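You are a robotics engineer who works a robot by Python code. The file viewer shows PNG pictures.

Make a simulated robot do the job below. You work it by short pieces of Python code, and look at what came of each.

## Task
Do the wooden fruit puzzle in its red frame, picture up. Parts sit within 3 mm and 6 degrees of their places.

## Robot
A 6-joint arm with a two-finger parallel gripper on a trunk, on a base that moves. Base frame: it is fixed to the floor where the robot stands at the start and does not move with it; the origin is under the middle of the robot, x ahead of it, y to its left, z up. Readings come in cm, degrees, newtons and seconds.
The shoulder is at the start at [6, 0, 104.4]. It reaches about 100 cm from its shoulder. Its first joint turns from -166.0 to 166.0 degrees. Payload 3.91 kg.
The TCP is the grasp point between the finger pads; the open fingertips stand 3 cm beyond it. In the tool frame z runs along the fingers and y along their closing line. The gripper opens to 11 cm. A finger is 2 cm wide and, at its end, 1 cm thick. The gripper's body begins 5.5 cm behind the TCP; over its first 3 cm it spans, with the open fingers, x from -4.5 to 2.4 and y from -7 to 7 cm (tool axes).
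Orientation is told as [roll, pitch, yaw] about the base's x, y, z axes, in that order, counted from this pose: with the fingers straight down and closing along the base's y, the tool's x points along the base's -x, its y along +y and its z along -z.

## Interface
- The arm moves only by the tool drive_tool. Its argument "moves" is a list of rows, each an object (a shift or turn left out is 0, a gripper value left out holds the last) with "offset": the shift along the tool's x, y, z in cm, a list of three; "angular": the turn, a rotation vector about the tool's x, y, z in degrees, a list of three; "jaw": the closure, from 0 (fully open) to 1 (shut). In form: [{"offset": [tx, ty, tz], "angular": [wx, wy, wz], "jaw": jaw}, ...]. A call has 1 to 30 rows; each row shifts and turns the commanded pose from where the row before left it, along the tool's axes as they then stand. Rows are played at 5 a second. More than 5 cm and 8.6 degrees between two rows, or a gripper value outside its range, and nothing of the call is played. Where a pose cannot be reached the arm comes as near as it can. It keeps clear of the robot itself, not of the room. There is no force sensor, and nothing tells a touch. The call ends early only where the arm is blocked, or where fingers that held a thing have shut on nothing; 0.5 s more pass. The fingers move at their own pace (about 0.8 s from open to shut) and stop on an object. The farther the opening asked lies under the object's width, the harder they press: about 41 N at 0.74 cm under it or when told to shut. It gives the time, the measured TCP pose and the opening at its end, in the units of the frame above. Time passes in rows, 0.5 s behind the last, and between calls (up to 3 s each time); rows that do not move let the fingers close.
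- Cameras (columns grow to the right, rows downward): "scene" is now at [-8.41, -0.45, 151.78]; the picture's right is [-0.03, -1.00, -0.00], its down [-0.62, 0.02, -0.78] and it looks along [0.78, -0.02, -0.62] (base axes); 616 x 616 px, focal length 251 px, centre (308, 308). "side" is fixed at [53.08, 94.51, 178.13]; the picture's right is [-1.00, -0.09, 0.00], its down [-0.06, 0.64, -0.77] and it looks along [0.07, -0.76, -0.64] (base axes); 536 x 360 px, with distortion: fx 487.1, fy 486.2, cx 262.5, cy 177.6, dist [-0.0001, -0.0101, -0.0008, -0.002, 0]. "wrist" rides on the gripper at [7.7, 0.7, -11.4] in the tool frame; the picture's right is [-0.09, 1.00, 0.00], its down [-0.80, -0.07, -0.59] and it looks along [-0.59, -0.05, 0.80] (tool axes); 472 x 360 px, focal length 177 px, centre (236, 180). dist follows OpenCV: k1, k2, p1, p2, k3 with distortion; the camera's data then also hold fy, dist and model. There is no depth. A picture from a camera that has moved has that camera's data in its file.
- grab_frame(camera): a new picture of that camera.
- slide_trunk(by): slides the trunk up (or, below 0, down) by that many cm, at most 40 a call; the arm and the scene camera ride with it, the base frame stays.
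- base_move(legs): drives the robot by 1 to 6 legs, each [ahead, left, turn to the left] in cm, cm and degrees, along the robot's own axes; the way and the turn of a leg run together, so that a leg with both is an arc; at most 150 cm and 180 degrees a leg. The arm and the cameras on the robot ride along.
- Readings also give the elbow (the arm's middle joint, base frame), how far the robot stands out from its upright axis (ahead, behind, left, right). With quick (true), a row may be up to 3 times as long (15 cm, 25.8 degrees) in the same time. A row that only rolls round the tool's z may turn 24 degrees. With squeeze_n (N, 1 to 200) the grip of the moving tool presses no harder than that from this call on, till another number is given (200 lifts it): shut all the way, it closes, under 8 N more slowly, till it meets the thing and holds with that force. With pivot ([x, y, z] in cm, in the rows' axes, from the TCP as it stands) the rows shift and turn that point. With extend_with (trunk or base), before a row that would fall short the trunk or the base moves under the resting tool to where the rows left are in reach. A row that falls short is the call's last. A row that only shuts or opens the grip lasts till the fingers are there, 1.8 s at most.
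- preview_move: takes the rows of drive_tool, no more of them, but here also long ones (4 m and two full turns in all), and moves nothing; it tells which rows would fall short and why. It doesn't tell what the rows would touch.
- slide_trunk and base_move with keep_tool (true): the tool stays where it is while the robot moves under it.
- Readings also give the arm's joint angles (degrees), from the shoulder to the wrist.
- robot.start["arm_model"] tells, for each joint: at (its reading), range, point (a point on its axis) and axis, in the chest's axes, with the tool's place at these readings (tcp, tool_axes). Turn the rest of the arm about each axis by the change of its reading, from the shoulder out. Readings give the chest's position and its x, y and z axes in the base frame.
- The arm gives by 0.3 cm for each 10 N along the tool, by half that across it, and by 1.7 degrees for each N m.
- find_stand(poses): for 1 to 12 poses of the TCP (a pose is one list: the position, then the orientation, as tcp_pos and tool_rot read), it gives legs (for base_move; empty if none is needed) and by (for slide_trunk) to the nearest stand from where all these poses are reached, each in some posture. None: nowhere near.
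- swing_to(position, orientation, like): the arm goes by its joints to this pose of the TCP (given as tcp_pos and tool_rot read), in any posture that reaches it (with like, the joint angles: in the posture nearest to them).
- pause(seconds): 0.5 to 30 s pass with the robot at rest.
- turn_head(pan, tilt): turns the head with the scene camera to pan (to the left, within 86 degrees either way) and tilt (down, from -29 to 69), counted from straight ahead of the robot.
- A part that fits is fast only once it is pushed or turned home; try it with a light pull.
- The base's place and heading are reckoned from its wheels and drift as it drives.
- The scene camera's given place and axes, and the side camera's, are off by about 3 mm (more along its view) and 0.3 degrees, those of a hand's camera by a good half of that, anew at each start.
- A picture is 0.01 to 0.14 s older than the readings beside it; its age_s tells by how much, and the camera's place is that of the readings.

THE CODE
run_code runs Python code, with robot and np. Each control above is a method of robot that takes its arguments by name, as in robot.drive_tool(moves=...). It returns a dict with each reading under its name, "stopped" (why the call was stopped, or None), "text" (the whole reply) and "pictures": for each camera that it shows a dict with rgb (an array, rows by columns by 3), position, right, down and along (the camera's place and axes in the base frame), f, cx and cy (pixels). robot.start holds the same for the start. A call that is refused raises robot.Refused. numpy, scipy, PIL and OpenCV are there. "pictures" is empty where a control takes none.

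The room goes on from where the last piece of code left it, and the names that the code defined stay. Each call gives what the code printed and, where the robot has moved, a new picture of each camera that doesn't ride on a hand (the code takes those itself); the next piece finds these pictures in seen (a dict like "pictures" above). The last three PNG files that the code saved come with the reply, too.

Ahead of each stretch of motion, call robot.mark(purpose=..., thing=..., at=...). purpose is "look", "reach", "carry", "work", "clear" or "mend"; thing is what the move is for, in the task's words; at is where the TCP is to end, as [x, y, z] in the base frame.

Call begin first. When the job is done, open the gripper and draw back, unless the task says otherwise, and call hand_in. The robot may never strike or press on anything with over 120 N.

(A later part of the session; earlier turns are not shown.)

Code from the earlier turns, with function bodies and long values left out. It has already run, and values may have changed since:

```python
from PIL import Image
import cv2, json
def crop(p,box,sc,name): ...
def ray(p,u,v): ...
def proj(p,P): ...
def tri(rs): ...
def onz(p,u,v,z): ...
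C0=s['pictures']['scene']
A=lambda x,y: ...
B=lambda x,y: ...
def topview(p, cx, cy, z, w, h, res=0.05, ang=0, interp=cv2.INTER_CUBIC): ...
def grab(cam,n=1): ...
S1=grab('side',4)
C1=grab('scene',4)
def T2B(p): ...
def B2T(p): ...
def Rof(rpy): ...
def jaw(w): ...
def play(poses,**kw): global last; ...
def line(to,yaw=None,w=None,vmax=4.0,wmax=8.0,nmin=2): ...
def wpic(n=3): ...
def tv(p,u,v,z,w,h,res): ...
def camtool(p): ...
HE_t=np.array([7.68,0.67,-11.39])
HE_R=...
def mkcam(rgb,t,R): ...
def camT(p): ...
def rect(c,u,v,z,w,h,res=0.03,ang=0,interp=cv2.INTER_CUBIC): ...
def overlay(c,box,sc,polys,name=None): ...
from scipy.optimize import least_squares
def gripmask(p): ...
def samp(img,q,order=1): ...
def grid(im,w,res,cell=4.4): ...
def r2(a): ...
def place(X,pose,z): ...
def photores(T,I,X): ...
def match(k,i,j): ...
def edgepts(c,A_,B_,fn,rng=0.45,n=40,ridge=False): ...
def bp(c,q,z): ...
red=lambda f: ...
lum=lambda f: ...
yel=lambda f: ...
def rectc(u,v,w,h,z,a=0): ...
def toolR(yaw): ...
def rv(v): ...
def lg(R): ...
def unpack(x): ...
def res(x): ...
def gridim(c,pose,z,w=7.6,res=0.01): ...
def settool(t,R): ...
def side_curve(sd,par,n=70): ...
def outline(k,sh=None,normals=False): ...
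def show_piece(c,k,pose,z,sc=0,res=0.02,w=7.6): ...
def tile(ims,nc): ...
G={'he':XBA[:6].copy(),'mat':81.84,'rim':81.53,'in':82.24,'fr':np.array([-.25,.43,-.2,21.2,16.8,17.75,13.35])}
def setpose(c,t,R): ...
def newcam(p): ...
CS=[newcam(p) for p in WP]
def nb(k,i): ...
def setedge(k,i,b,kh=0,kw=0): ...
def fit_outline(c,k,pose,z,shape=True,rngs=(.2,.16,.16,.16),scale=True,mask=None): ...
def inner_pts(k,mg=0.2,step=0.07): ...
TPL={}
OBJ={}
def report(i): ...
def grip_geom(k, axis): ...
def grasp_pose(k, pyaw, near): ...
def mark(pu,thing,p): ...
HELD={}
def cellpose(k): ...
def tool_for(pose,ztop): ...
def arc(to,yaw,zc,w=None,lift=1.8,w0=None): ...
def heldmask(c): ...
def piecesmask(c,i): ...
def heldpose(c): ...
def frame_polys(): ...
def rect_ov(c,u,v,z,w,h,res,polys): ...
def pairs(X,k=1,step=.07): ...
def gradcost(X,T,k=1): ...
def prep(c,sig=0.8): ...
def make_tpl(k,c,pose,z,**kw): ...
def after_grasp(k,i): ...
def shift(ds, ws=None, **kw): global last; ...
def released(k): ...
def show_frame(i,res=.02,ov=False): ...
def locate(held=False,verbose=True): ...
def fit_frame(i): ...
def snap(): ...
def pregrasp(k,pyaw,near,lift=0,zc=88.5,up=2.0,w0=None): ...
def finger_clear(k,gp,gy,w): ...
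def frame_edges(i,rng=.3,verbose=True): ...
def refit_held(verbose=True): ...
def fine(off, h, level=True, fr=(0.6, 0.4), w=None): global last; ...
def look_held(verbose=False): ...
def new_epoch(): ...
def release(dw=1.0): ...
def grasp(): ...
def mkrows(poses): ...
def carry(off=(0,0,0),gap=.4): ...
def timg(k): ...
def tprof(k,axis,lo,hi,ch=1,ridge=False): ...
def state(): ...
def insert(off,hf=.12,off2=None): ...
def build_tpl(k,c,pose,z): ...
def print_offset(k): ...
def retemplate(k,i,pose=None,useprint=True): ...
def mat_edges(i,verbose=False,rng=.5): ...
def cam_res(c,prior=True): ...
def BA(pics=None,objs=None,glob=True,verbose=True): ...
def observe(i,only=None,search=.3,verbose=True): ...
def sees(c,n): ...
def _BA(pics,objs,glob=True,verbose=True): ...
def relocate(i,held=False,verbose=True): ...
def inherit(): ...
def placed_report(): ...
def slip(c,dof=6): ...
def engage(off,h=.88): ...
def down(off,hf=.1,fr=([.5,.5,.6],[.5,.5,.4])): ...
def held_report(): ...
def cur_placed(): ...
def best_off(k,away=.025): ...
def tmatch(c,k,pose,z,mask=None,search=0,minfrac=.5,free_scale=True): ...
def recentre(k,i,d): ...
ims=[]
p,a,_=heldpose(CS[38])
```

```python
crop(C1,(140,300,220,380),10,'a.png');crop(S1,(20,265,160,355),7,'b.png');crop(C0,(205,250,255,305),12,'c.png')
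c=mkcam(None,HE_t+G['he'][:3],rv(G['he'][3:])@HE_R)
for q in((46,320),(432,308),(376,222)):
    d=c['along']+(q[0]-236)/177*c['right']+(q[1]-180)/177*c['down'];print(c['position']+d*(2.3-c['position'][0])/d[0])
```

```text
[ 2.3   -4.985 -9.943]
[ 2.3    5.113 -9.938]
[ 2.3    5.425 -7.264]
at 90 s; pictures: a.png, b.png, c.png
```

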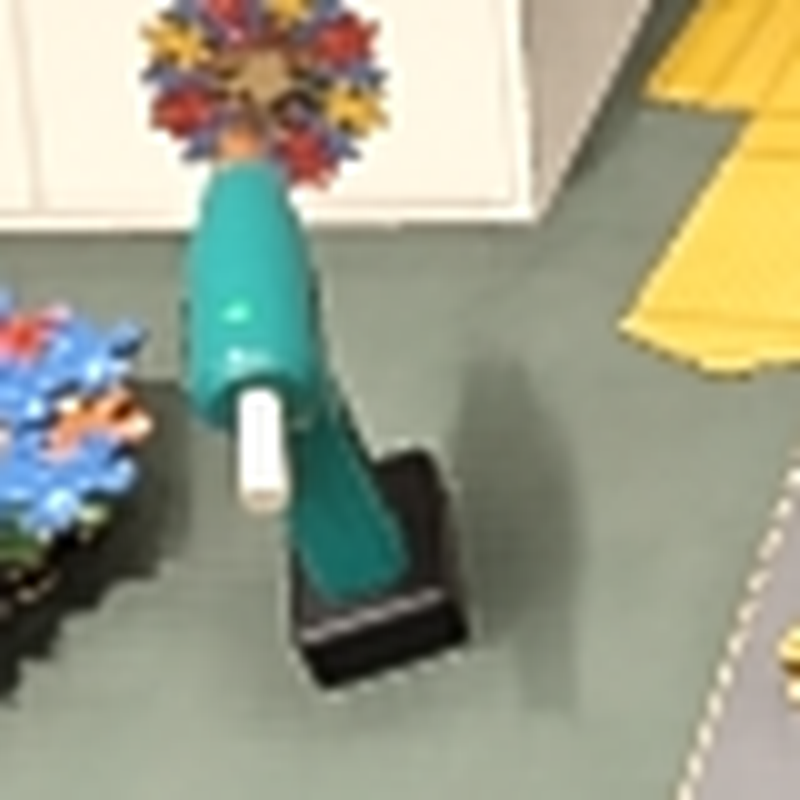

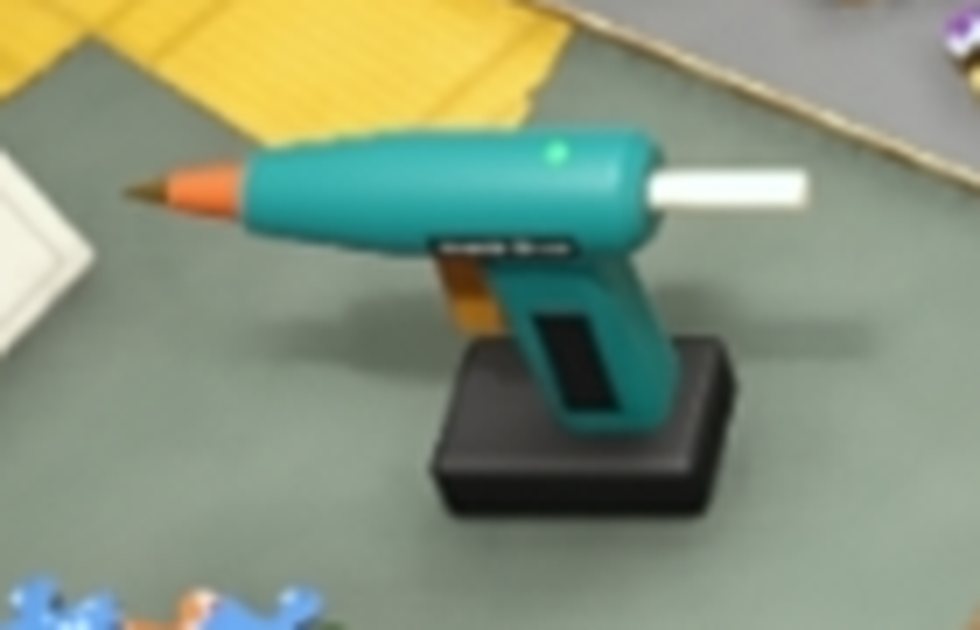

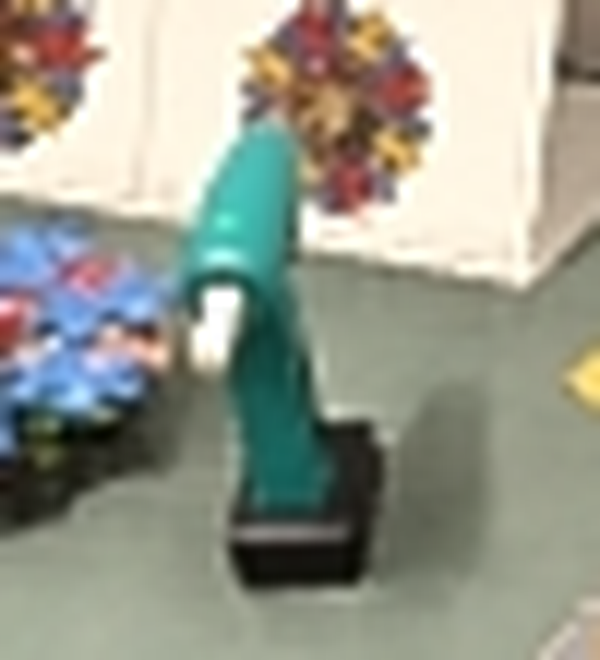

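```python
GG=[B2T(tri([ray(C1,140+a[0]/10,300+a[1]/10),ray(S1,20+b[0]/7,265+b[1]/7)])[0]) for a,b in(((263,500),(806,188)),((237,312),(556,152)))];print(GG)
assert min(np.linalg.norm(g[:2]-OBJ['pine']['pose'][:2]) for g in GG)>12.5
i=pregrasp('pine',0,61,lift=2.0)
def audit(k,js):
    ims=[]
    for j in js:
        m=tmatch(CS[j],k,OBJ[k]['pose'],G['mat'],free_scale=False);po=fit_outline(CS[j],k,m['pose'],G['mat'],shape=False,rngs=(.16,.16))[0]
        print('audit',j,(po-m['pose'])[:2]@r2(po[2]),'%.2f'%(po-m['pose'])[2],'cam dir',(CS[j]['position'][:2]-po[:2])@r2(po[2]));ims.append(show_piece(CS[j],k,m['pose'],G['mat']))
    return ims
ims=audit('pine',[3,9,16,i]);ims.append(grasp());Image.fromarray(tile(ims,3)).save('c.png')
carry(best_off('pine'));Image.fromarray(show_frame(len(CS)-1)).save('b.png');off=best_off('pine')
```

```text
[array([-46.283,  -5.686,  93.848]), array([-49.226,   0.839,  95.578])]
t 92.8 rows 11 cmd [-31.72  -2.12  86.75] 60.4 meas [-31.64  -2.23  86.79] [0.2, 0.0] 60.7 w 6.99 stopped None J [-39.5, 48.1, 0.0, 88.2, 0.2, 43.9, -21.0]
  43 window [ 0.001 -0.006 -0.156] sc 0.005 err 0.15 frac 0.45 
  43 leaf [ 0.001 -0.006  0.24 ] sc 0.001 err 0.19 frac 0.43 
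  43 pine [ 0.013  0.013 -0.294] sc 0.004 err 0.21 frac 1.00 
  43 pinetop [ 0.011  0.026 -0.446] sc -0.007 err 0.17 frac 0.60 
  edges 43 
pic 43 t [-31.656  -2.272  86.811] t-cmd [ 0.065 -0.153  0.059] rot-cmd [-0.196  0.072  0.355] t-read [-0.032 -0.035 -0.047] r-read [ 0.037 -0.056  0.01 ] rms 0.49
    lemon(old) [-0.01  0.09  1.32] | bowlA [ 0.02  0.03 -0.43] | bowlB [-0.07  0.02 -0.47] | cherry [-0.12 -0.03 -0.19] | apple [ 0.02  0.02 -0.27] | pear [-0.02  0.01  0.4 ]
audit 3 [0.058 0.031] 0.21 cam dir [21.678 -4.249]
audit 9 [0.026 0.014] 0.04 cam dir [  5.593 -11.161]
audit 16 [0. 0.] -0.01 cam dir [ -3.875 -16.276]
audit 43 [-0.001  0.027] 0.38 cam dir [-1.248 -7.902]
span 5.586554101883385 [(np.float64(1.16), 'pinetop'), (np.float64(7.39), 'leaf')]
t 95.8 rows 5 cmd [-31.72  -2.12  84.75] 60.3 meas [-31.75  -2.    84.61] [-0.2, -0.2] 60.2 w 5.54 stopped None J [-39.6, 50.6, 0.0, 88.2, -0.3, 40.8, -20.1]
pic 44 t [-31.794  -2.056  84.663] t-cmd [-0.074  0.062 -0.088] rot-cmd [ 0.281  0.042 -0.11 ] t-read [-0.038 -0.047  0.025] r-read [0.003 0.    0.006] rms 0.27
held tpl [-0.023  0.053 -0.256] 0.24 outline [-0.043  0.07  -0.126] sc 0.0041 e 0.014
in tool [ 0.111 -0.475  2.593]
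refit [ 0.125 -0.473  2.593] angle in hand -0.14 sc 0.0102 [-0.002  0.011  0.308]
best off pine [-0.008  0.032 -0.277] worst 0.039
t 99.0 rows 11 cmd [ 1.4   0.19 86.85] -0.1 meas [ 1.46  0.1  86.86] [-0.5, 0.0] -0.2 w 5.54 stopped None J [-0.7, 44.1, 0.0, 97.8, -0.9, 38.2, 1.9]
slip6 [ 0.    -0.01   0.019 -0.216  0.066  0.039] 0.22 slip3 [0.001 0.001 0.    0.    0.    0.017]
  45 lemonP42 [ 0.002 -0.001  0.043] sc -0.011 err 0.18 frac 1.00 
  45 bowlAP42 [-0.011 -0.008  0.196] sc 0.001 err 0.16 frac 1.00 
  45 bowlBP42 [ 0.009 -0.011 -0.021] sc 0.001 err 0.13 frac 0.98 
  45 cherryP42 [ 0.022 -0.006 -0.052] sc -0.000 err 0.19 frac 1.00 
  45 appleP42 [ 0.011  0.01  -0.48 ] sc -0.001 err 0.15 frac 1.00 
  edges 45 oR n15 -0.008~0.003 | oL n17 -0.000~0.009 | oB n25 -0.013~0.009 | iR n3 -0.015~0.002 | iL n4 -0.037~0.006
pic 45 t [ 1.375  0.127 86.85 ] t-cmd [-0.027 -0.059 -0.002] rot-cmd [-0.06  -0.582 -0.155] t-read [ 0.034  0.042 -0.016] r-read [-0.03  -0.097 -0.023] rms 0.54
G {'he': [0.134, 0.1, -0.189, -0.035, 0.109, 0.032], 'mat': 82.075, 'rim': 81.817, 'in': 82.661, 'fr': [-0.307, 0.034, 0.064, 21.096, 16.673, 17.716, 13.29]} rms 0.43
refit [ 0.123 -0.471  2.596] angle in hand -0.16 sc 0.0112 [-0.001  0.012  0.363]
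HELD off [-0.004 -0.04  -0.424] top above seat 1.60 tilt [-0.218 -0.267]
    lemon [0.   0.07 0.77] | bowlA [ 0.03  0.02 -0.3 ] | bowlB [-0.04  0.   -0.48] | cherry [-0.09 -0.04 -0.24] | apple [ 0.04  0.03 -0.6 ] | pear [-0.    0.    0.42]
best off pine [ 0.013  0.02  -0.286] worst 0.037
at 99 s; pictures: scene, side, c.png, a.png, b.png
```

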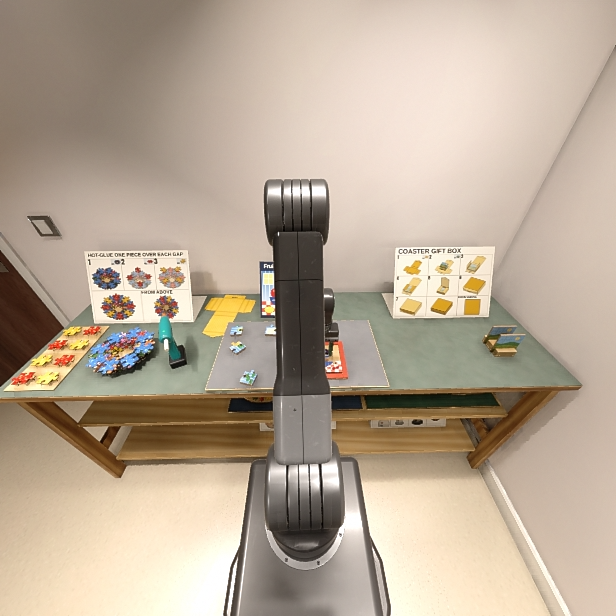

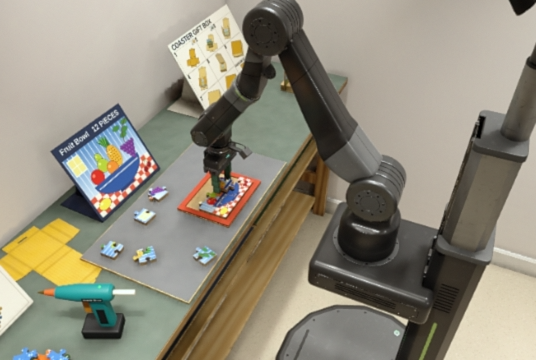

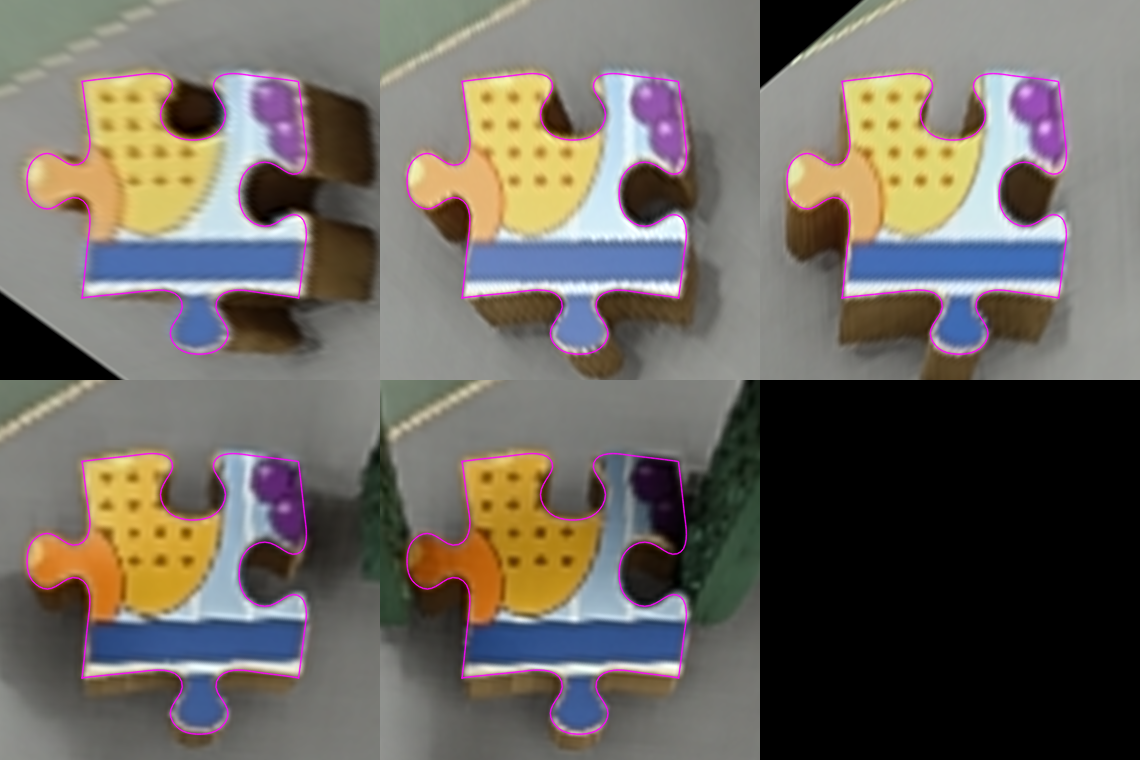

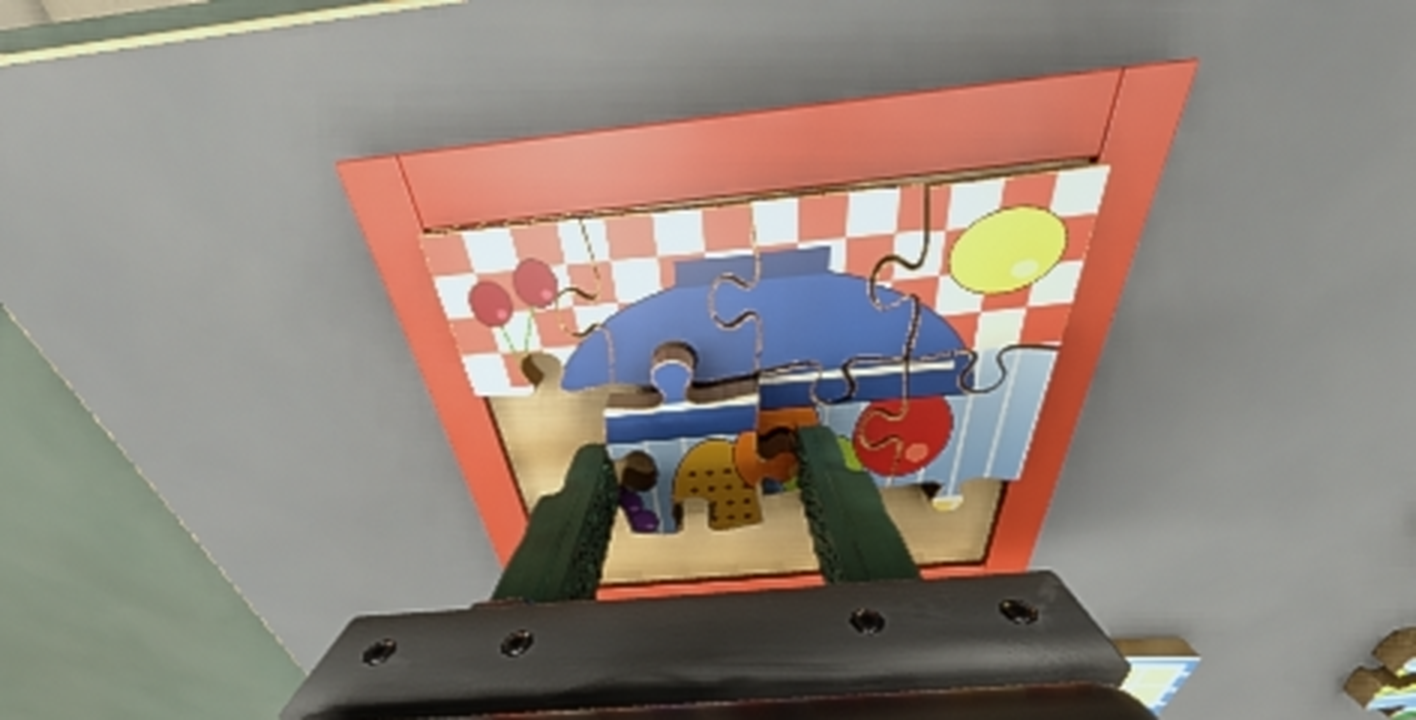

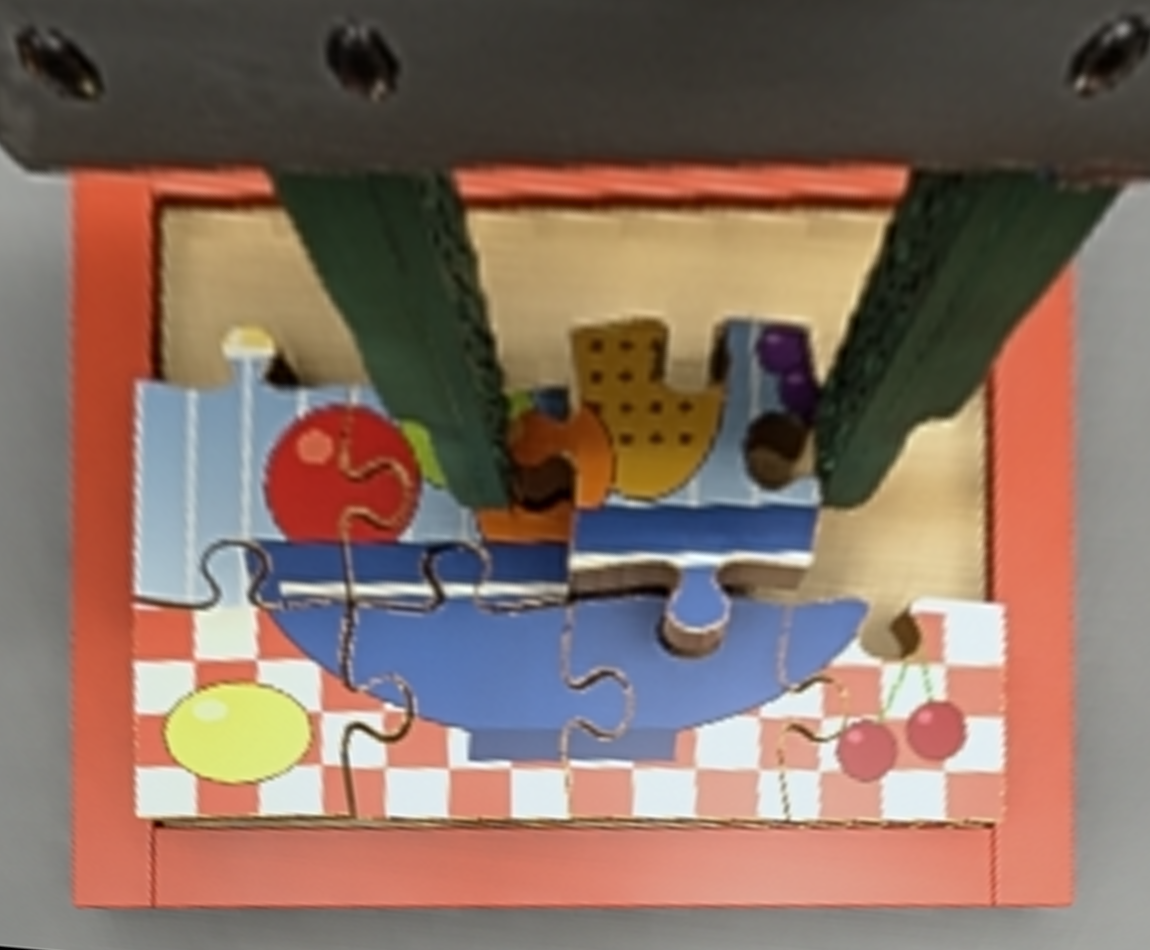

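```python
def seat(off,off2,hf=None,level=False):
    off=np.array(off,float);hf=3.24-HELD['p'][2] if hf is None else hf
    o,h,_,_=state()
    if abs(o-off)[:2].max()>.07 or abs(o-off)[2]>.5 or level:
        fine(off,1.35,level=level);look_held()
        if abs(state()[0]-off)[:2].max()>.13: print('OFF');return False
    o=state()[0]
    if abs(o-off)[2]<.25: off[2]=o[2]
    new_epoch()
    if not engage(off): return False
    new_epoch()
    if not down(off2,hf,fr=([.6,.6,.6],[.4,.4,.4]) if hf>.3 else ([1,1,.3],[0,0,.4],[0,0,.3])): return False
    return True
if seat(off-[.015,.02,0],[-.03,-.02,-.3]): print(release())
```

```text
t 99.9 moved [ 0.002  0.041 -0.72 ] w 5.54 stopped None J [-0.8, 45.1, 0.0, 97.8, -0.9, 37.3, 2.1]
slip6 [ 0.001 -0.006  0.012 -0.161  0.024  0.023] 0.22 slip3 [0.001 0.001 0.    0.    0.    0.018]
pic 46 t [ 1.305  0.185 86.101] t-cmd [-0.089  0.024 -0.031] rot-cmd [-0.132 -0.471  0.01 ] t-read [ 0.032 -0.005 -0.031] r-read [0.032 0.01  0.019] rms 0.43
HELD off [-0.092  0.02  -0.415] top above seat 0.85 tilt [-0.307 -0.247]
    lemon [0.   0.07 0.7 ] | bowlA [ 0.02  0.01 -0.05] | bowlB [-0.05 -0.01 -0.27] | cherry [-0.08 -0.05 -0.25] | apple [ 0.05  0.03 -0.59] | pear(old) [-0.    0.    0.42]
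ENGAGED
t 100.8 moved [ 0.062 -0.041 -0.204] w 5.54 stopped None J [-0.7, 45.3, 0.0, 97.8, -0.9, 37.0, 1.9]
slip6 [ 0.    -0.009  0.017 -0.209  0.042  0.02 ] 0.22 slip3 [0.001 0.    0.    0.    0.    0.009]
pic 47 t [ 1.42   0.151 85.936] t-cmd [0.054 0.007 0.04 ] rot-cmd [-0.105 -0.457 -0.107] t-read [ 0.037  0.024 -0.007] r-read [ 0.034  0.006 -0.006] rms 0.43
HELD off [ 0.023 -0.013 -0.408] top above seat 0.68 tilt [-0.279 -0.233]
    lemon [0.01 0.06 0.73] | bowlA [ 0.02  0.01 -0.14] | bowlB [-0.05 -0.01 -0.26] | cherry [-0.08 -0.05 -0.31] | apple [ 0.05  0.03 -0.63] | pear(old) [-0.    0.    0.42]
DOWN
t 101.3 cmd [ 1.42  0.15 85.94] meas [ 1.36  0.07 85.95] [-0.6, -0.3] -0.2 w 6.5 stopped None J [-0.7, 45.1, 0.0, 98.2, -1.0, 36.4, 2.0]
  48 lemonP48 [ 0.002 -0.001  0.034] sc -0.010 err 0.20 frac 1.00 
  48 bowlAP48 [ 0.    -0.    -0.003] sc -0.000 err 0.17 frac 1.00 
  48 bowlBP48 [-0.     0.001  0.002] sc 0.001 err 0.12 frac 1.00 
  48 cherryP48 [ 0.    -0.     0.001] sc -0.001 err 0.20 frac 1.00 
  48 appleP48 [ 0.001 -0.001 -0.009] sc -0.002 err 0.15 frac 0.96 
  48 pineP [-0.     0.004 -0.006] sc 0.006 err 0.23 frac 1.00 
  edges 48 oR n13 -0.004~0.001 | oL n16 -0.003~0.010 | oB n25 -0.004~0.009 | iR n3 -0.021~0.003 | iL n3 -0.025~0.003
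pic 48 t [ 1.415  0.083 85.963] t-cmd [-0.006 -0.068  0.026] rot-cmd [ 0.362 -0.516 -0.019] t-read [0.085 0.01  0.02 ] r-read [0.009 0.024 0.019] rms 0.43
    lemon [0.   0.07 0.71] | bowlA [ 0.02  0.01 -0.09] | bowlB [-0.05 -0.03 -0.31] | cherry [-0.09 -0.05 -0.34] | apple [ 0.04  0.03 -0.62] | pear(old) [-0.    0.    0.42] | pine [ 0.03 -0.1  -0.71]
True
at 101 s; pictures: scene, side, a.png, b.png
```

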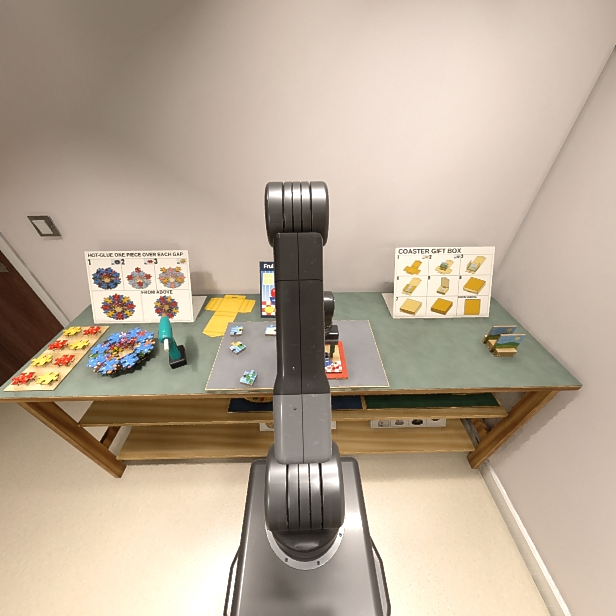

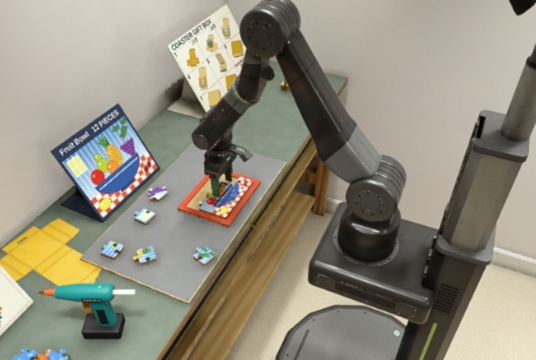

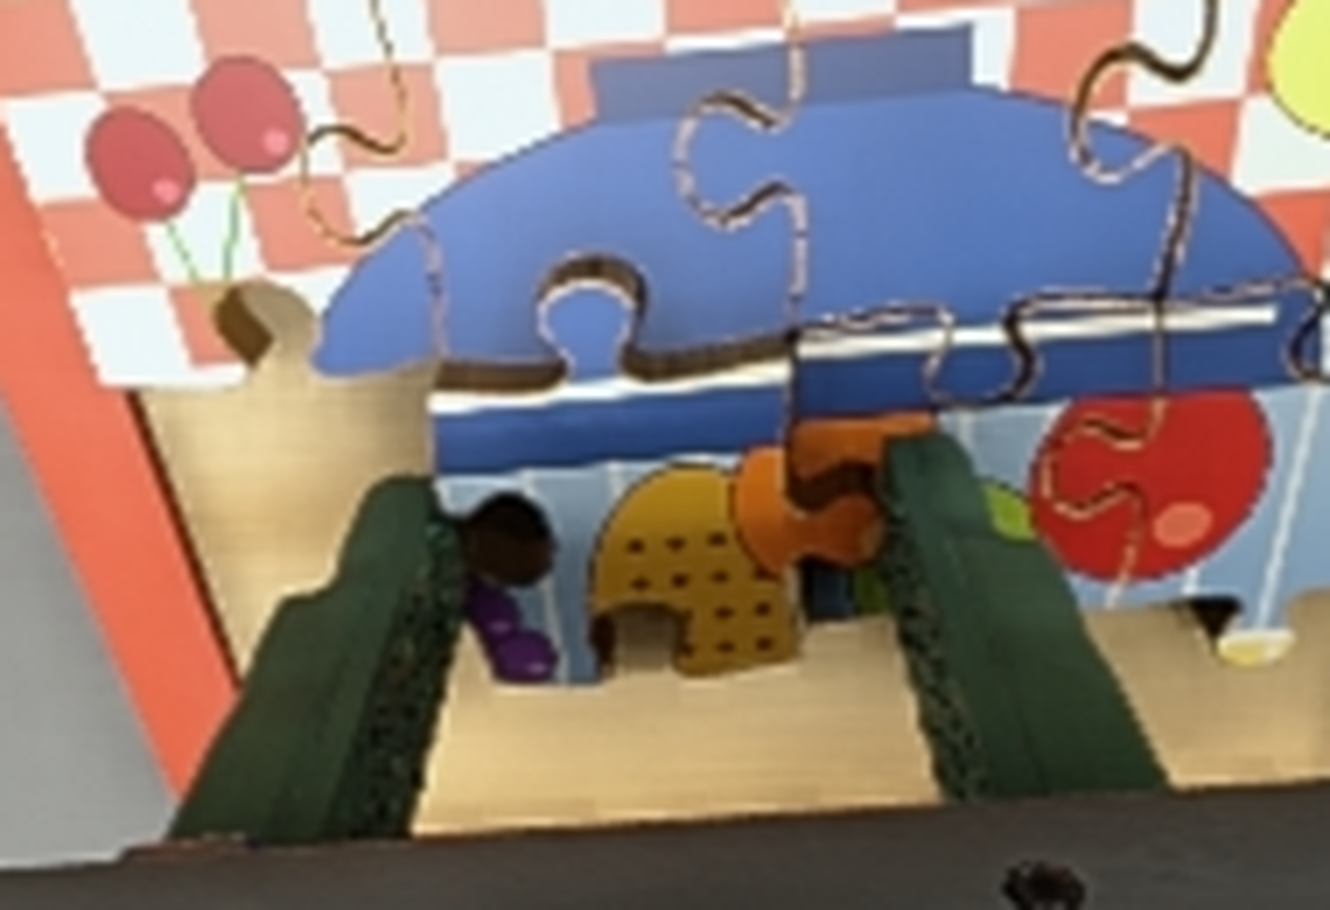

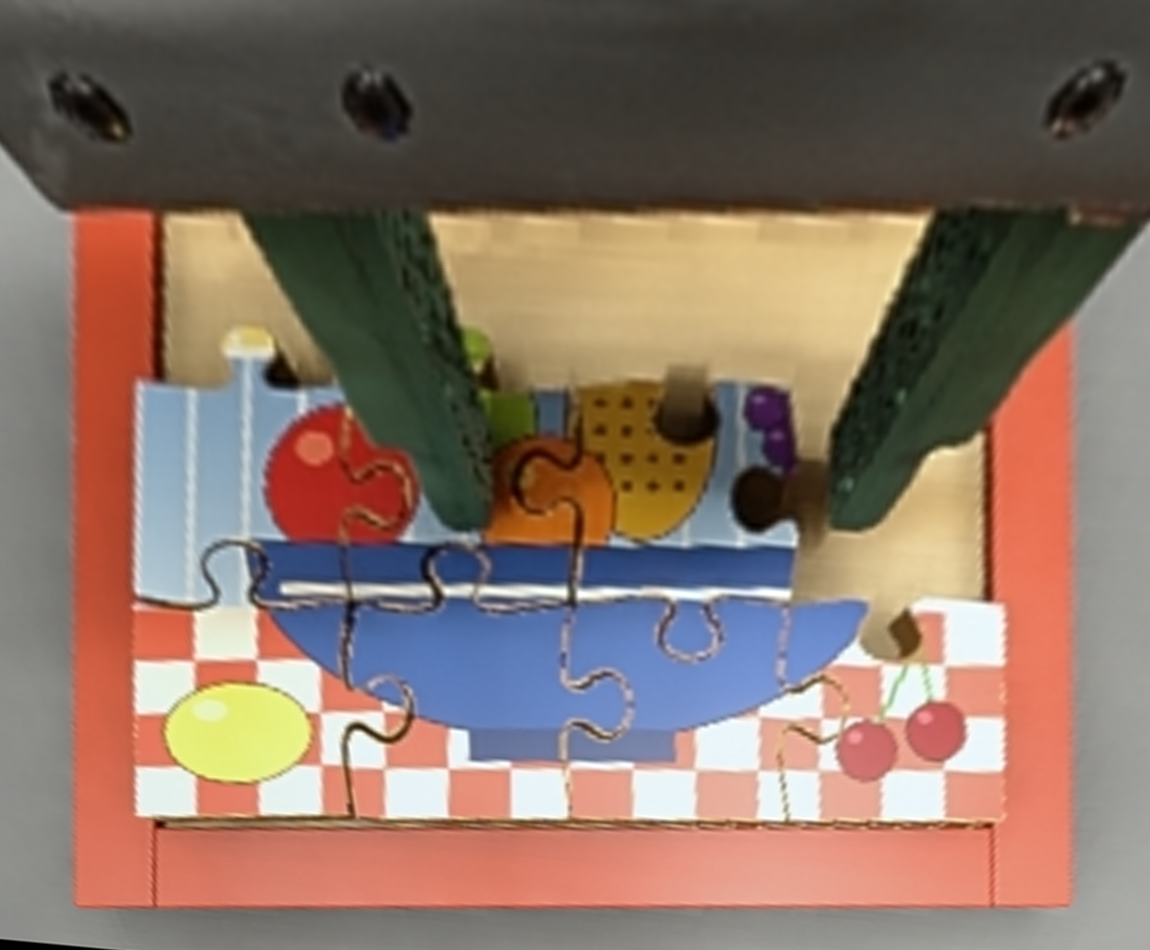

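```python
recentre('pine',16,[.015,.02])
i=pregrasp('grape',0,-99,lift=2.0)
im=retemplate('grape',i);BA();settool(CS[-1]['t'],CS[-1]['R'])
ims=audit('grape',[1,8,11,i]);ims.append(grasp());Image.fromarray(tile(ims,3)).save('c.png')
carry(best_off('grape'));Image.fromarray(show_frame(len(CS)-1)).save('b.png');off=best_off('grape')
```

```text
t 104.9 rows 16 cmd [-7.99 17.37 86.75] -99.3 meas [-7.92 17.41 86.64] [-0.4, -0.1] -99.3 w 6.94 stopped None J [-8.9, 58.9, 0.0, 63.7, 0.1, 57.7, 108.5]
  49 window [ 0.002 -0.018  0.075] sc -0.002 err 0.13 frac 0.95 
  49 grape [ 0.009  0.033 -0.05 ] sc -0.003 err 0.25 frac 1.00 
  49 lemonP48 [ 0.007 -0.024  0.425] sc -0.002 err 0.23 frac 1.00 
  49 bowlAP48 [-0.006  0.007  0.411] sc 0.005 err 0.27 frac 0.69 
  49 appleP48 [-0.004 -0.003  0.351] sc -0.015 err 0.25 frac 0.97 
  edges 49 oT n4 0.004~0.003 | oB n2 0.036~0.000 | iT n3 -0.020~0.005 | iL n4 -0.010~0.006
pic 49 t [-8.067 17.473 86.695] t-cmd [-0.078  0.102 -0.06 ] rot-cmd [-0.324 -0.109  0.   ] t-read [-0.094  0.075  0.075] r-read [ 0.061 -0.055 -0.034] rms 0.62
    lemon [0.   0.07 0.82] | bowlA [ 0.02  0.01 -0.07] | bowlB [-0.05 -0.03 -0.31] | cherry [-0.09 -0.05 -0.34] | apple [ 0.04  0.03 -0.41] | pear(old) [-0.    0.    0.42] | pine [ 0.03 -0.1  -0.71]
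tpl grape [ -7.926  16.822 -99.229] px 0.113 sc -0.0012 err 0.013 233 [[0.21, -0.02, 0.02, 0.0], [0.1, 0.01, 0.01, 0.01], [-0.11, -0.03, -0.01, 0.0]]
print [-0.281  0.476  0.114  0.081]
recentre grape [0.027 0.   ]
G {'he': [0.142, 0.104, -0.195, -0.03, 0.099, 0.046], 'mat': 82.076, 'rim': 81.817, 'in': 82.658, 'fr': [-0.311, 0.033, 0.054, 21.106, 16.683, 17.73, 13.298]} rms 0.43
audit 1 [-0.013  0.012] -0.14 cam dir [11.628  3.462]
audit 8 [ 0.042 -0.005] 0.30 cam dir [20.309 -3.739]
audit 11 [0.011 0.038] -0.30 cam dir [18.59 16.37]
audit 49 [-0.027 -0.   ] 0.00 cam dir [-1.469 -8.081]
span 5.493660218768007 [(np.float64(4.43), 'frame'), (np.float64(5.64), 'window')]
t 107.6 rows 3 cmd [-8.   17.37 84.76] -99.4 meas [-7.75 17.33 84.8 ] [0.1, 0.3] -99.3 w 5.41 stopped None J [-8.7, 60.4, 0.0, 64.4, 0.4, 55.0, 108.0]
pic 50 t [-7.916 17.374 84.714] t-cmd [ 0.082  0.004 -0.042] rot-cmd [0.177 0.311 0.078] t-read [-0.117  0.01  -0.003] r-read [ 0.053 -0.004  0.004] rms 0.47
held tpl [ 0.039 -0.031  0.05 ] 0.15 outline [ 0.042 -0.001 -0.04 ] sc -0.0038 e 0.017
in tool [-0.13  -0.612  2.636]
refit [-0.131 -0.627  2.636] angle in hand -0.03 sc 0.0003 [ 0.    -0.     0.001]
best off grape [ 0.02  -0.07  -0.652] worst 0.080
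t 111.3 rows 16 cmd [ 5.68 -0.14 86.9 ] -0.6 meas [ 5.52 -0.25 87.02] [0.1, 0.4] -0.7 w 5.41 stopped None J [5.0, 44.3, 0.0, 96.8, -0.1, 39.3, -3.9]
slip6 [-0.001  0.002  0.    -0.134 -0.424 -0.035] 0.32 slip3 [-0.001 -0.     0.     0.     0.     0.   ]
  51 window [ 0.02  -0.002  0.749] sc 0.014 err 0.35 frac 0.95 
  51 lemonP48 [-0.003  0.003 -0.066] sc -0.009 err 0.17 frac 1.00 
  51 bowlAP48 [-0.004  0.004 -0.008] sc 0.001 err 0.16 frac 1.00 
  51 bowlBP48 [-0.003  0.002 -0.038] sc 0.000 err 0.12 frac 1.00 
  51 cherryP48 [ 0.003  0.001 -0.012] sc 0.000 err 0.19 frac 0.98 
  51 appleP48 [-0.     0.01  -0.344] sc -0.002 err 0.16 frac 1.00 
  51 pearP48 [-0.     0.005  0.005] sc 0.006 err 0.14 frac 0.99 
  51 pineP [0.01  0.035 0.461] sc 0.020 err 0.22 frac 0.45 
  edges 51 oR n9 -0.008~0.011 | oL n19 -0.004~0.009 | oB n25 0.001~0.010 | iL n4 -0.008~0.004
pic 51 t [ 5.639 -0.268 86.999] t-cmd [-0.045 -0.124  0.103] rot-cmd [-0.349 -0.065 -0.103] t-read [ 0.048 -0.045  0.003] r-read [ 0.075 -0.119  0.004] rms 0.48
G {'he': [0.146, 0.102, -0.201, -0.032, 0.096, 0.052], 'mat': 82.082, 'rim': 81.822, 'in': 82.665, 'fr': [-0.314, 0.03, 0.04, 21.107, 16.684, 17.731, 13.299]} rms 0.44
refit [-0.129 -0.629  2.635] angle in hand -0.03 sc 0.0006 [ 0.    -0.     0.001]
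HELD off [-0.012 -0.193 -0.755] top above seat 1.69 tilt [-0.022 -0.157]
    lemon [-0.01  0.06  0.83] | bowlA [ 0.01  0.01 -0.01] | bowlB [-0.05 -0.03 -0.32] | cherry [-0.08 -0.05 -0.34] | apple [ 0.03  0.03 -0.48] | pear [-0.01 -0.02 -0.25] | pine [ 0.05 -0.07 -0.41]
best off grape [ 0.032 -0.065 -0.742] worst 0.079
at 111 s; pictures: scene, side, c.png, a.png, b.png
```

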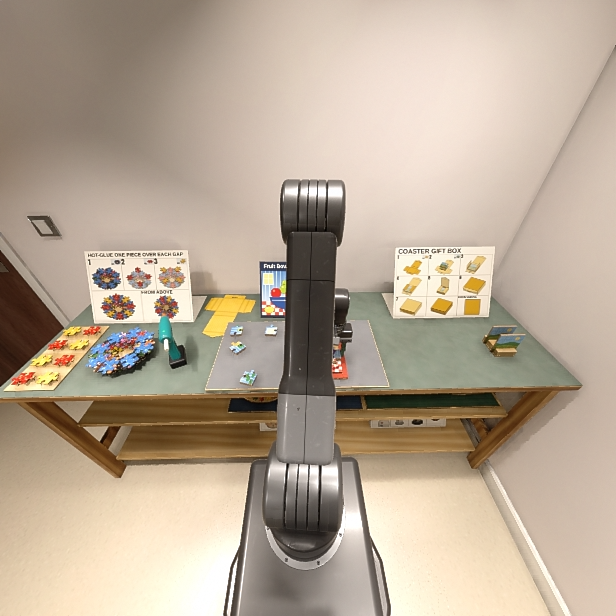

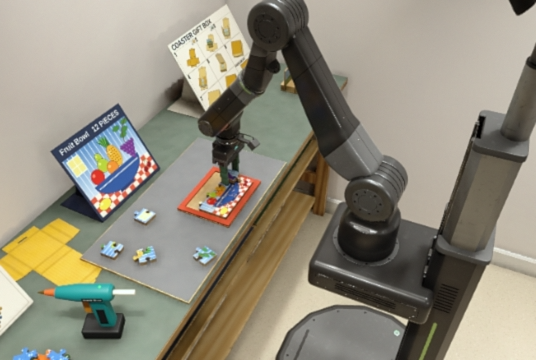

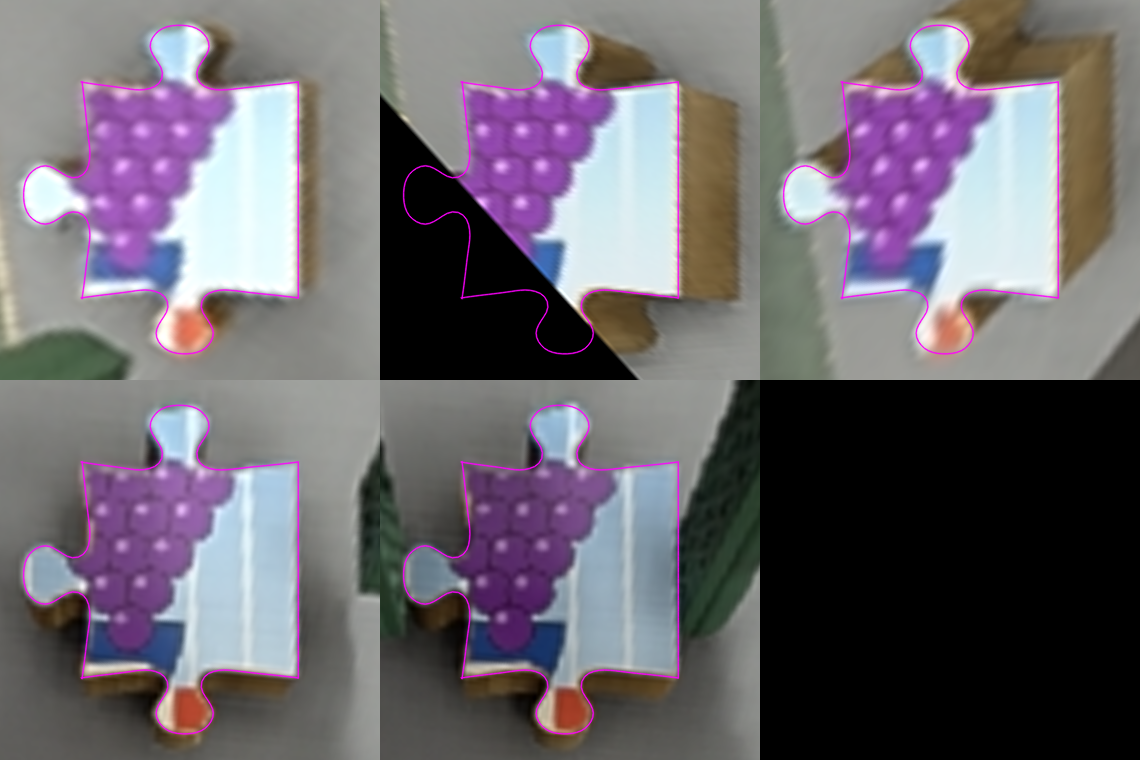

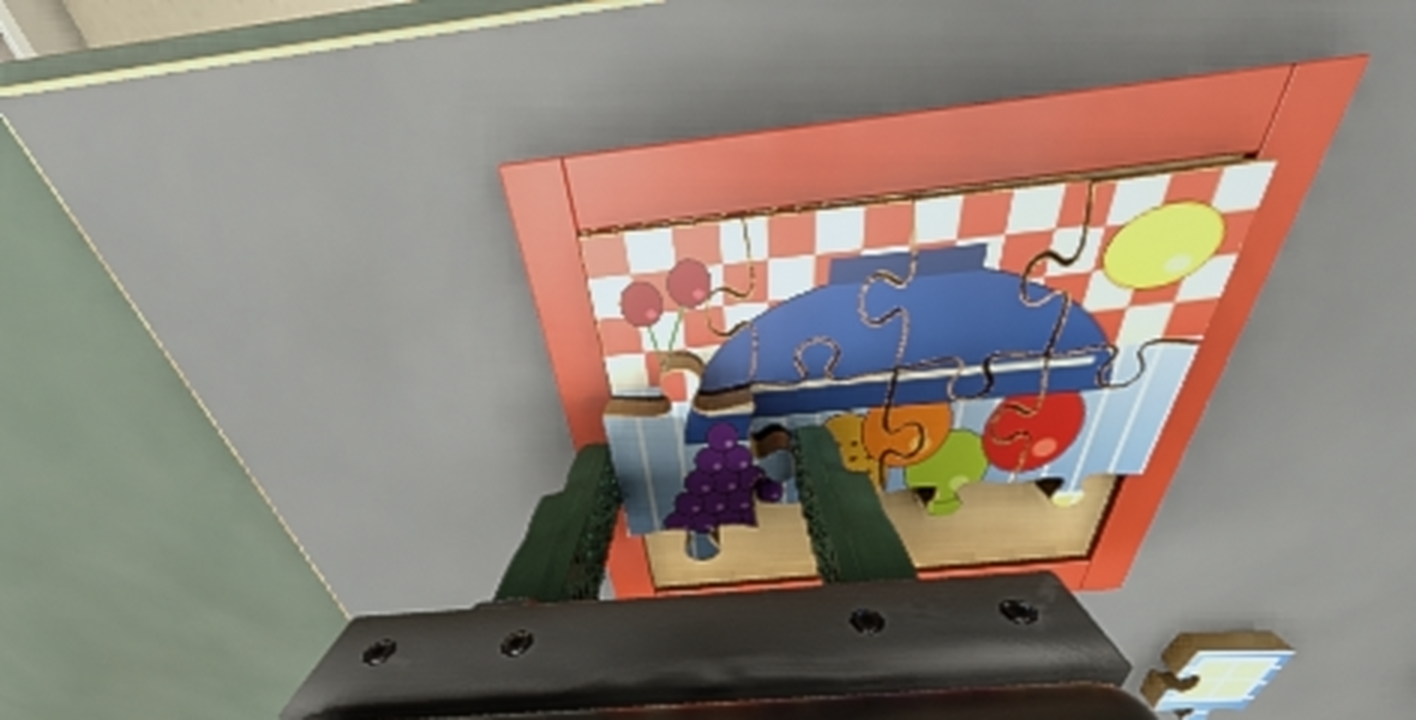

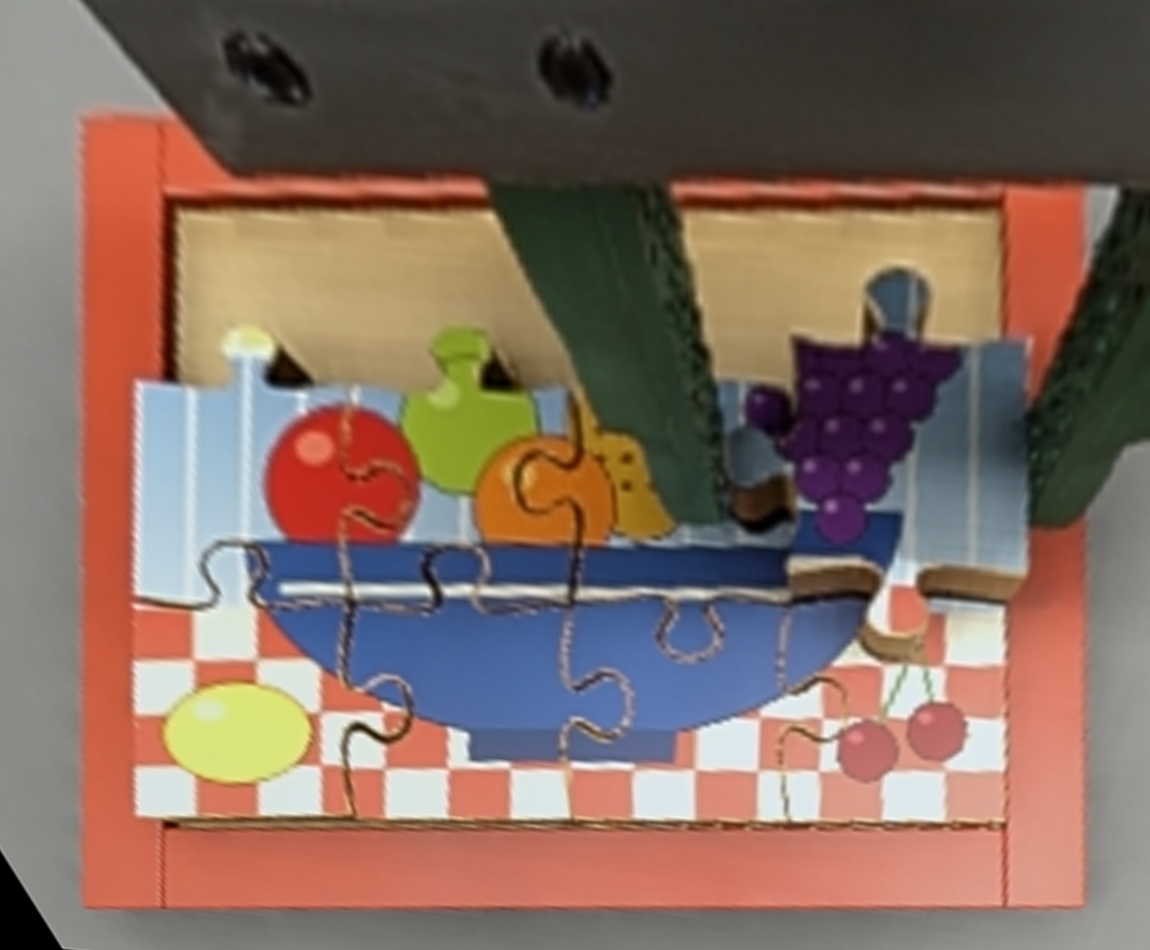

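```python
def rim_margin():
    p,a,_=heldpose(CS[-1]);Y=(place(outline(HELD['k']),np.r_[p[:2],a],0)[:,:2]-G['fr'][:2])@r2(G['fr'][2]);m=G['fr'][5:7]/2-abs(Y).max(0);print('rim margin',m);return m.min()
if seat([.03,-.06,-.75],[-.06,-.06,-.4]) and rim_margin()>.04: print(release())
```

```text
t 112.0 moved [ 0.042  0.133 -0.339] w 5.41 stopped None J [5.0, 44.9, 0.0, 96.4, 0.0, 39.1, -3.9]
slip6 [-0.     0.001  0.002 -0.144 -0.42  -0.035] 0.32 slip3 [-0.     0.     0.     0.     0.     0.002]
pic 52 t [ 5.728 -0.112 86.644] t-cmd [ 0.04   0.02  -0.007] rot-cmd [-0.43   0.062 -0.167] t-read [ 0.017 -0.063  0.088] r-read [ 0.076 -0.017 -0.037] rms 0.52
HELD off [ 0.066 -0.045 -0.917] top above seat 1.34 tilt [-0.094 -0.071]
    lemon [-0.01  0.06  0.77] | bowlA [ 0.01  0.01 -0.01] | bowlB [-0.05 -0.03 -0.3 ] | cherry [-0.08 -0.05 -0.33] | apple [ 0.03  0.03 -0.54] | pear [-0.01 -0.02 -0.25] | pine [ 0.06 -0.07 -0.3 ]
t 112.9 moved [-0.036 -0.015 -0.462] w 5.41 stopped None J [5.0, 45.3, 0.0, 96.6, 0.0, 38.5, -3.8]
slip6 [-0.001  0.001  0.003 -0.13  -0.431 -0.033] 0.32 slip3 [-0.     0.     0.     0.     0.     0.004]
pic 53 t [ 5.692 -0.156 86.22 ] t-cmd [ 0.001 -0.029  0.038] rot-cmd [-0.427  0.058 -0.016] t-read [ 0.007 -0.013 -0.022] r-read [ 0.062  0.029 -0.055] rms 0.38
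HELD off [ 0.031 -0.089 -0.933] top above seat 0.92 tilt [-0.091 -0.075]
    lemon [-0.01  0.07  0.7 ] | bowlA [ 0.01  0.01 -0.1 ] | bowlB [-0.05 -0.03 -0.37] | cherry [-0.07 -0.05 -0.26] | apple [ 0.03  0.04 -0.65] | pear [-0.01 -0.02 -0.24] | pine [ 0.03 -0.08 -1.07]
ENGAGED
t 113.5 moved [-0.09   0.023 -0.313] w 5.41 stopped None J [4.9, 45.8, 0.0, 96.5, 0.0, 38.2, -4.2]
slip6 [-0.     0.002  0.002 -0.127 -0.477 -0.041] 0.32 slip3 [-0.  0.  0.  0.  0. -0.]
pic 54 t [ 5.605 -0.064 85.908] t-cmd [0.003 0.069 0.001] rot-cmd [-0.467  0.063 -0.019] t-read [-0.021 -0.026 -0.043] r-read [ 0.036  0.037 -0.055] rms 0.36
HELD off [-0.058  0.007 -0.419] top above seat 0.61 tilt [-0.13  -0.067]
    lemon [-0.01  0.07  0.64] | bowlA [ 0.01  0.01 -0.12] | bowlB [-0.05 -0.03 -0.35] | cherry [-0.08 -0.06 -0.21] | apple [ 0.03  0.04 -0.73] | pear [-0.02 -0.02 -0.29] | pine [-0.03 -0.07 -1.13]
DOWN
rim margin [0.141 3.347]
t 114.3 cmd [ 5.6  -0.06 85.91] meas [ 5.64 -0.06 85.93] [0.1, 0.6] -0.3 w 6.39 stopped None J [4.9, 45.9, 0.0, 96.4, 0.1, 38.3, -4.4]
  55 window [0.    0.026 0.561] sc 0.011 err 0.33 frac 0.95 
  55 lemonP55 [ 0.002 -0.001  0.047] sc -0.008 err 0.19 frac 1.00 
  55 bowlAP55 [-0.     0.     0.018] sc 0.001 err 0.17 frac 1.00 
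  55 bowlBP55 [-0.001  0.003 -0.017] sc 0.003 err 0.11 frac 1.00 
  55 cherryP55 [0.    0.    0.002] sc 0.000 err 0.20 frac 1.00 
  55 appleP55 [ 0.001  0.003 -0.025] sc -0.000 err 0.15 frac 1.00 
  55 pearP55 [ 0.001  0.008 -0.021] sc 0.009 err 0.14 frac 0.92 
  55 pineP55 [-0.002  0.002  0.007] sc 0.003 err 0.23 frac 0.45 
  55 grapeP [-0.001 -0.001  0.003] sc -0.002 err 0.23 frac 1.00 
  edges 55 oR n8 -0.003~0.010 | oL n19 -0.002~0.013 | oB n24 -0.004~0.009 | iL n4 -0.007~0.002
pic 55 t [ 5.627 -0.074 85.879] t-cmd [ 0.022 -0.01  -0.029] rot-cmd [-0.509  0.136  0.013] t-read [-0.025 -0.02  -0.042] r-read [ 0.062  0.021 -0.044] rms 0.38
    lemon [-0.01  0.07  0.69] | bowlA [0.01 0.01 0.02] | bowlB [-0.05 -0.02 -0.17] | cherry [-0.08 -0.06 -0.17] | apple [ 0.03  0.04 -0.74] | pear [-0.02 -0.02 -0.02] | pine [-0.08 -0.04 -0.49] | grape [-0.05 -0.03 -0.37]
True
at 114 s; pictures: scene, side, a.png, b.png
```

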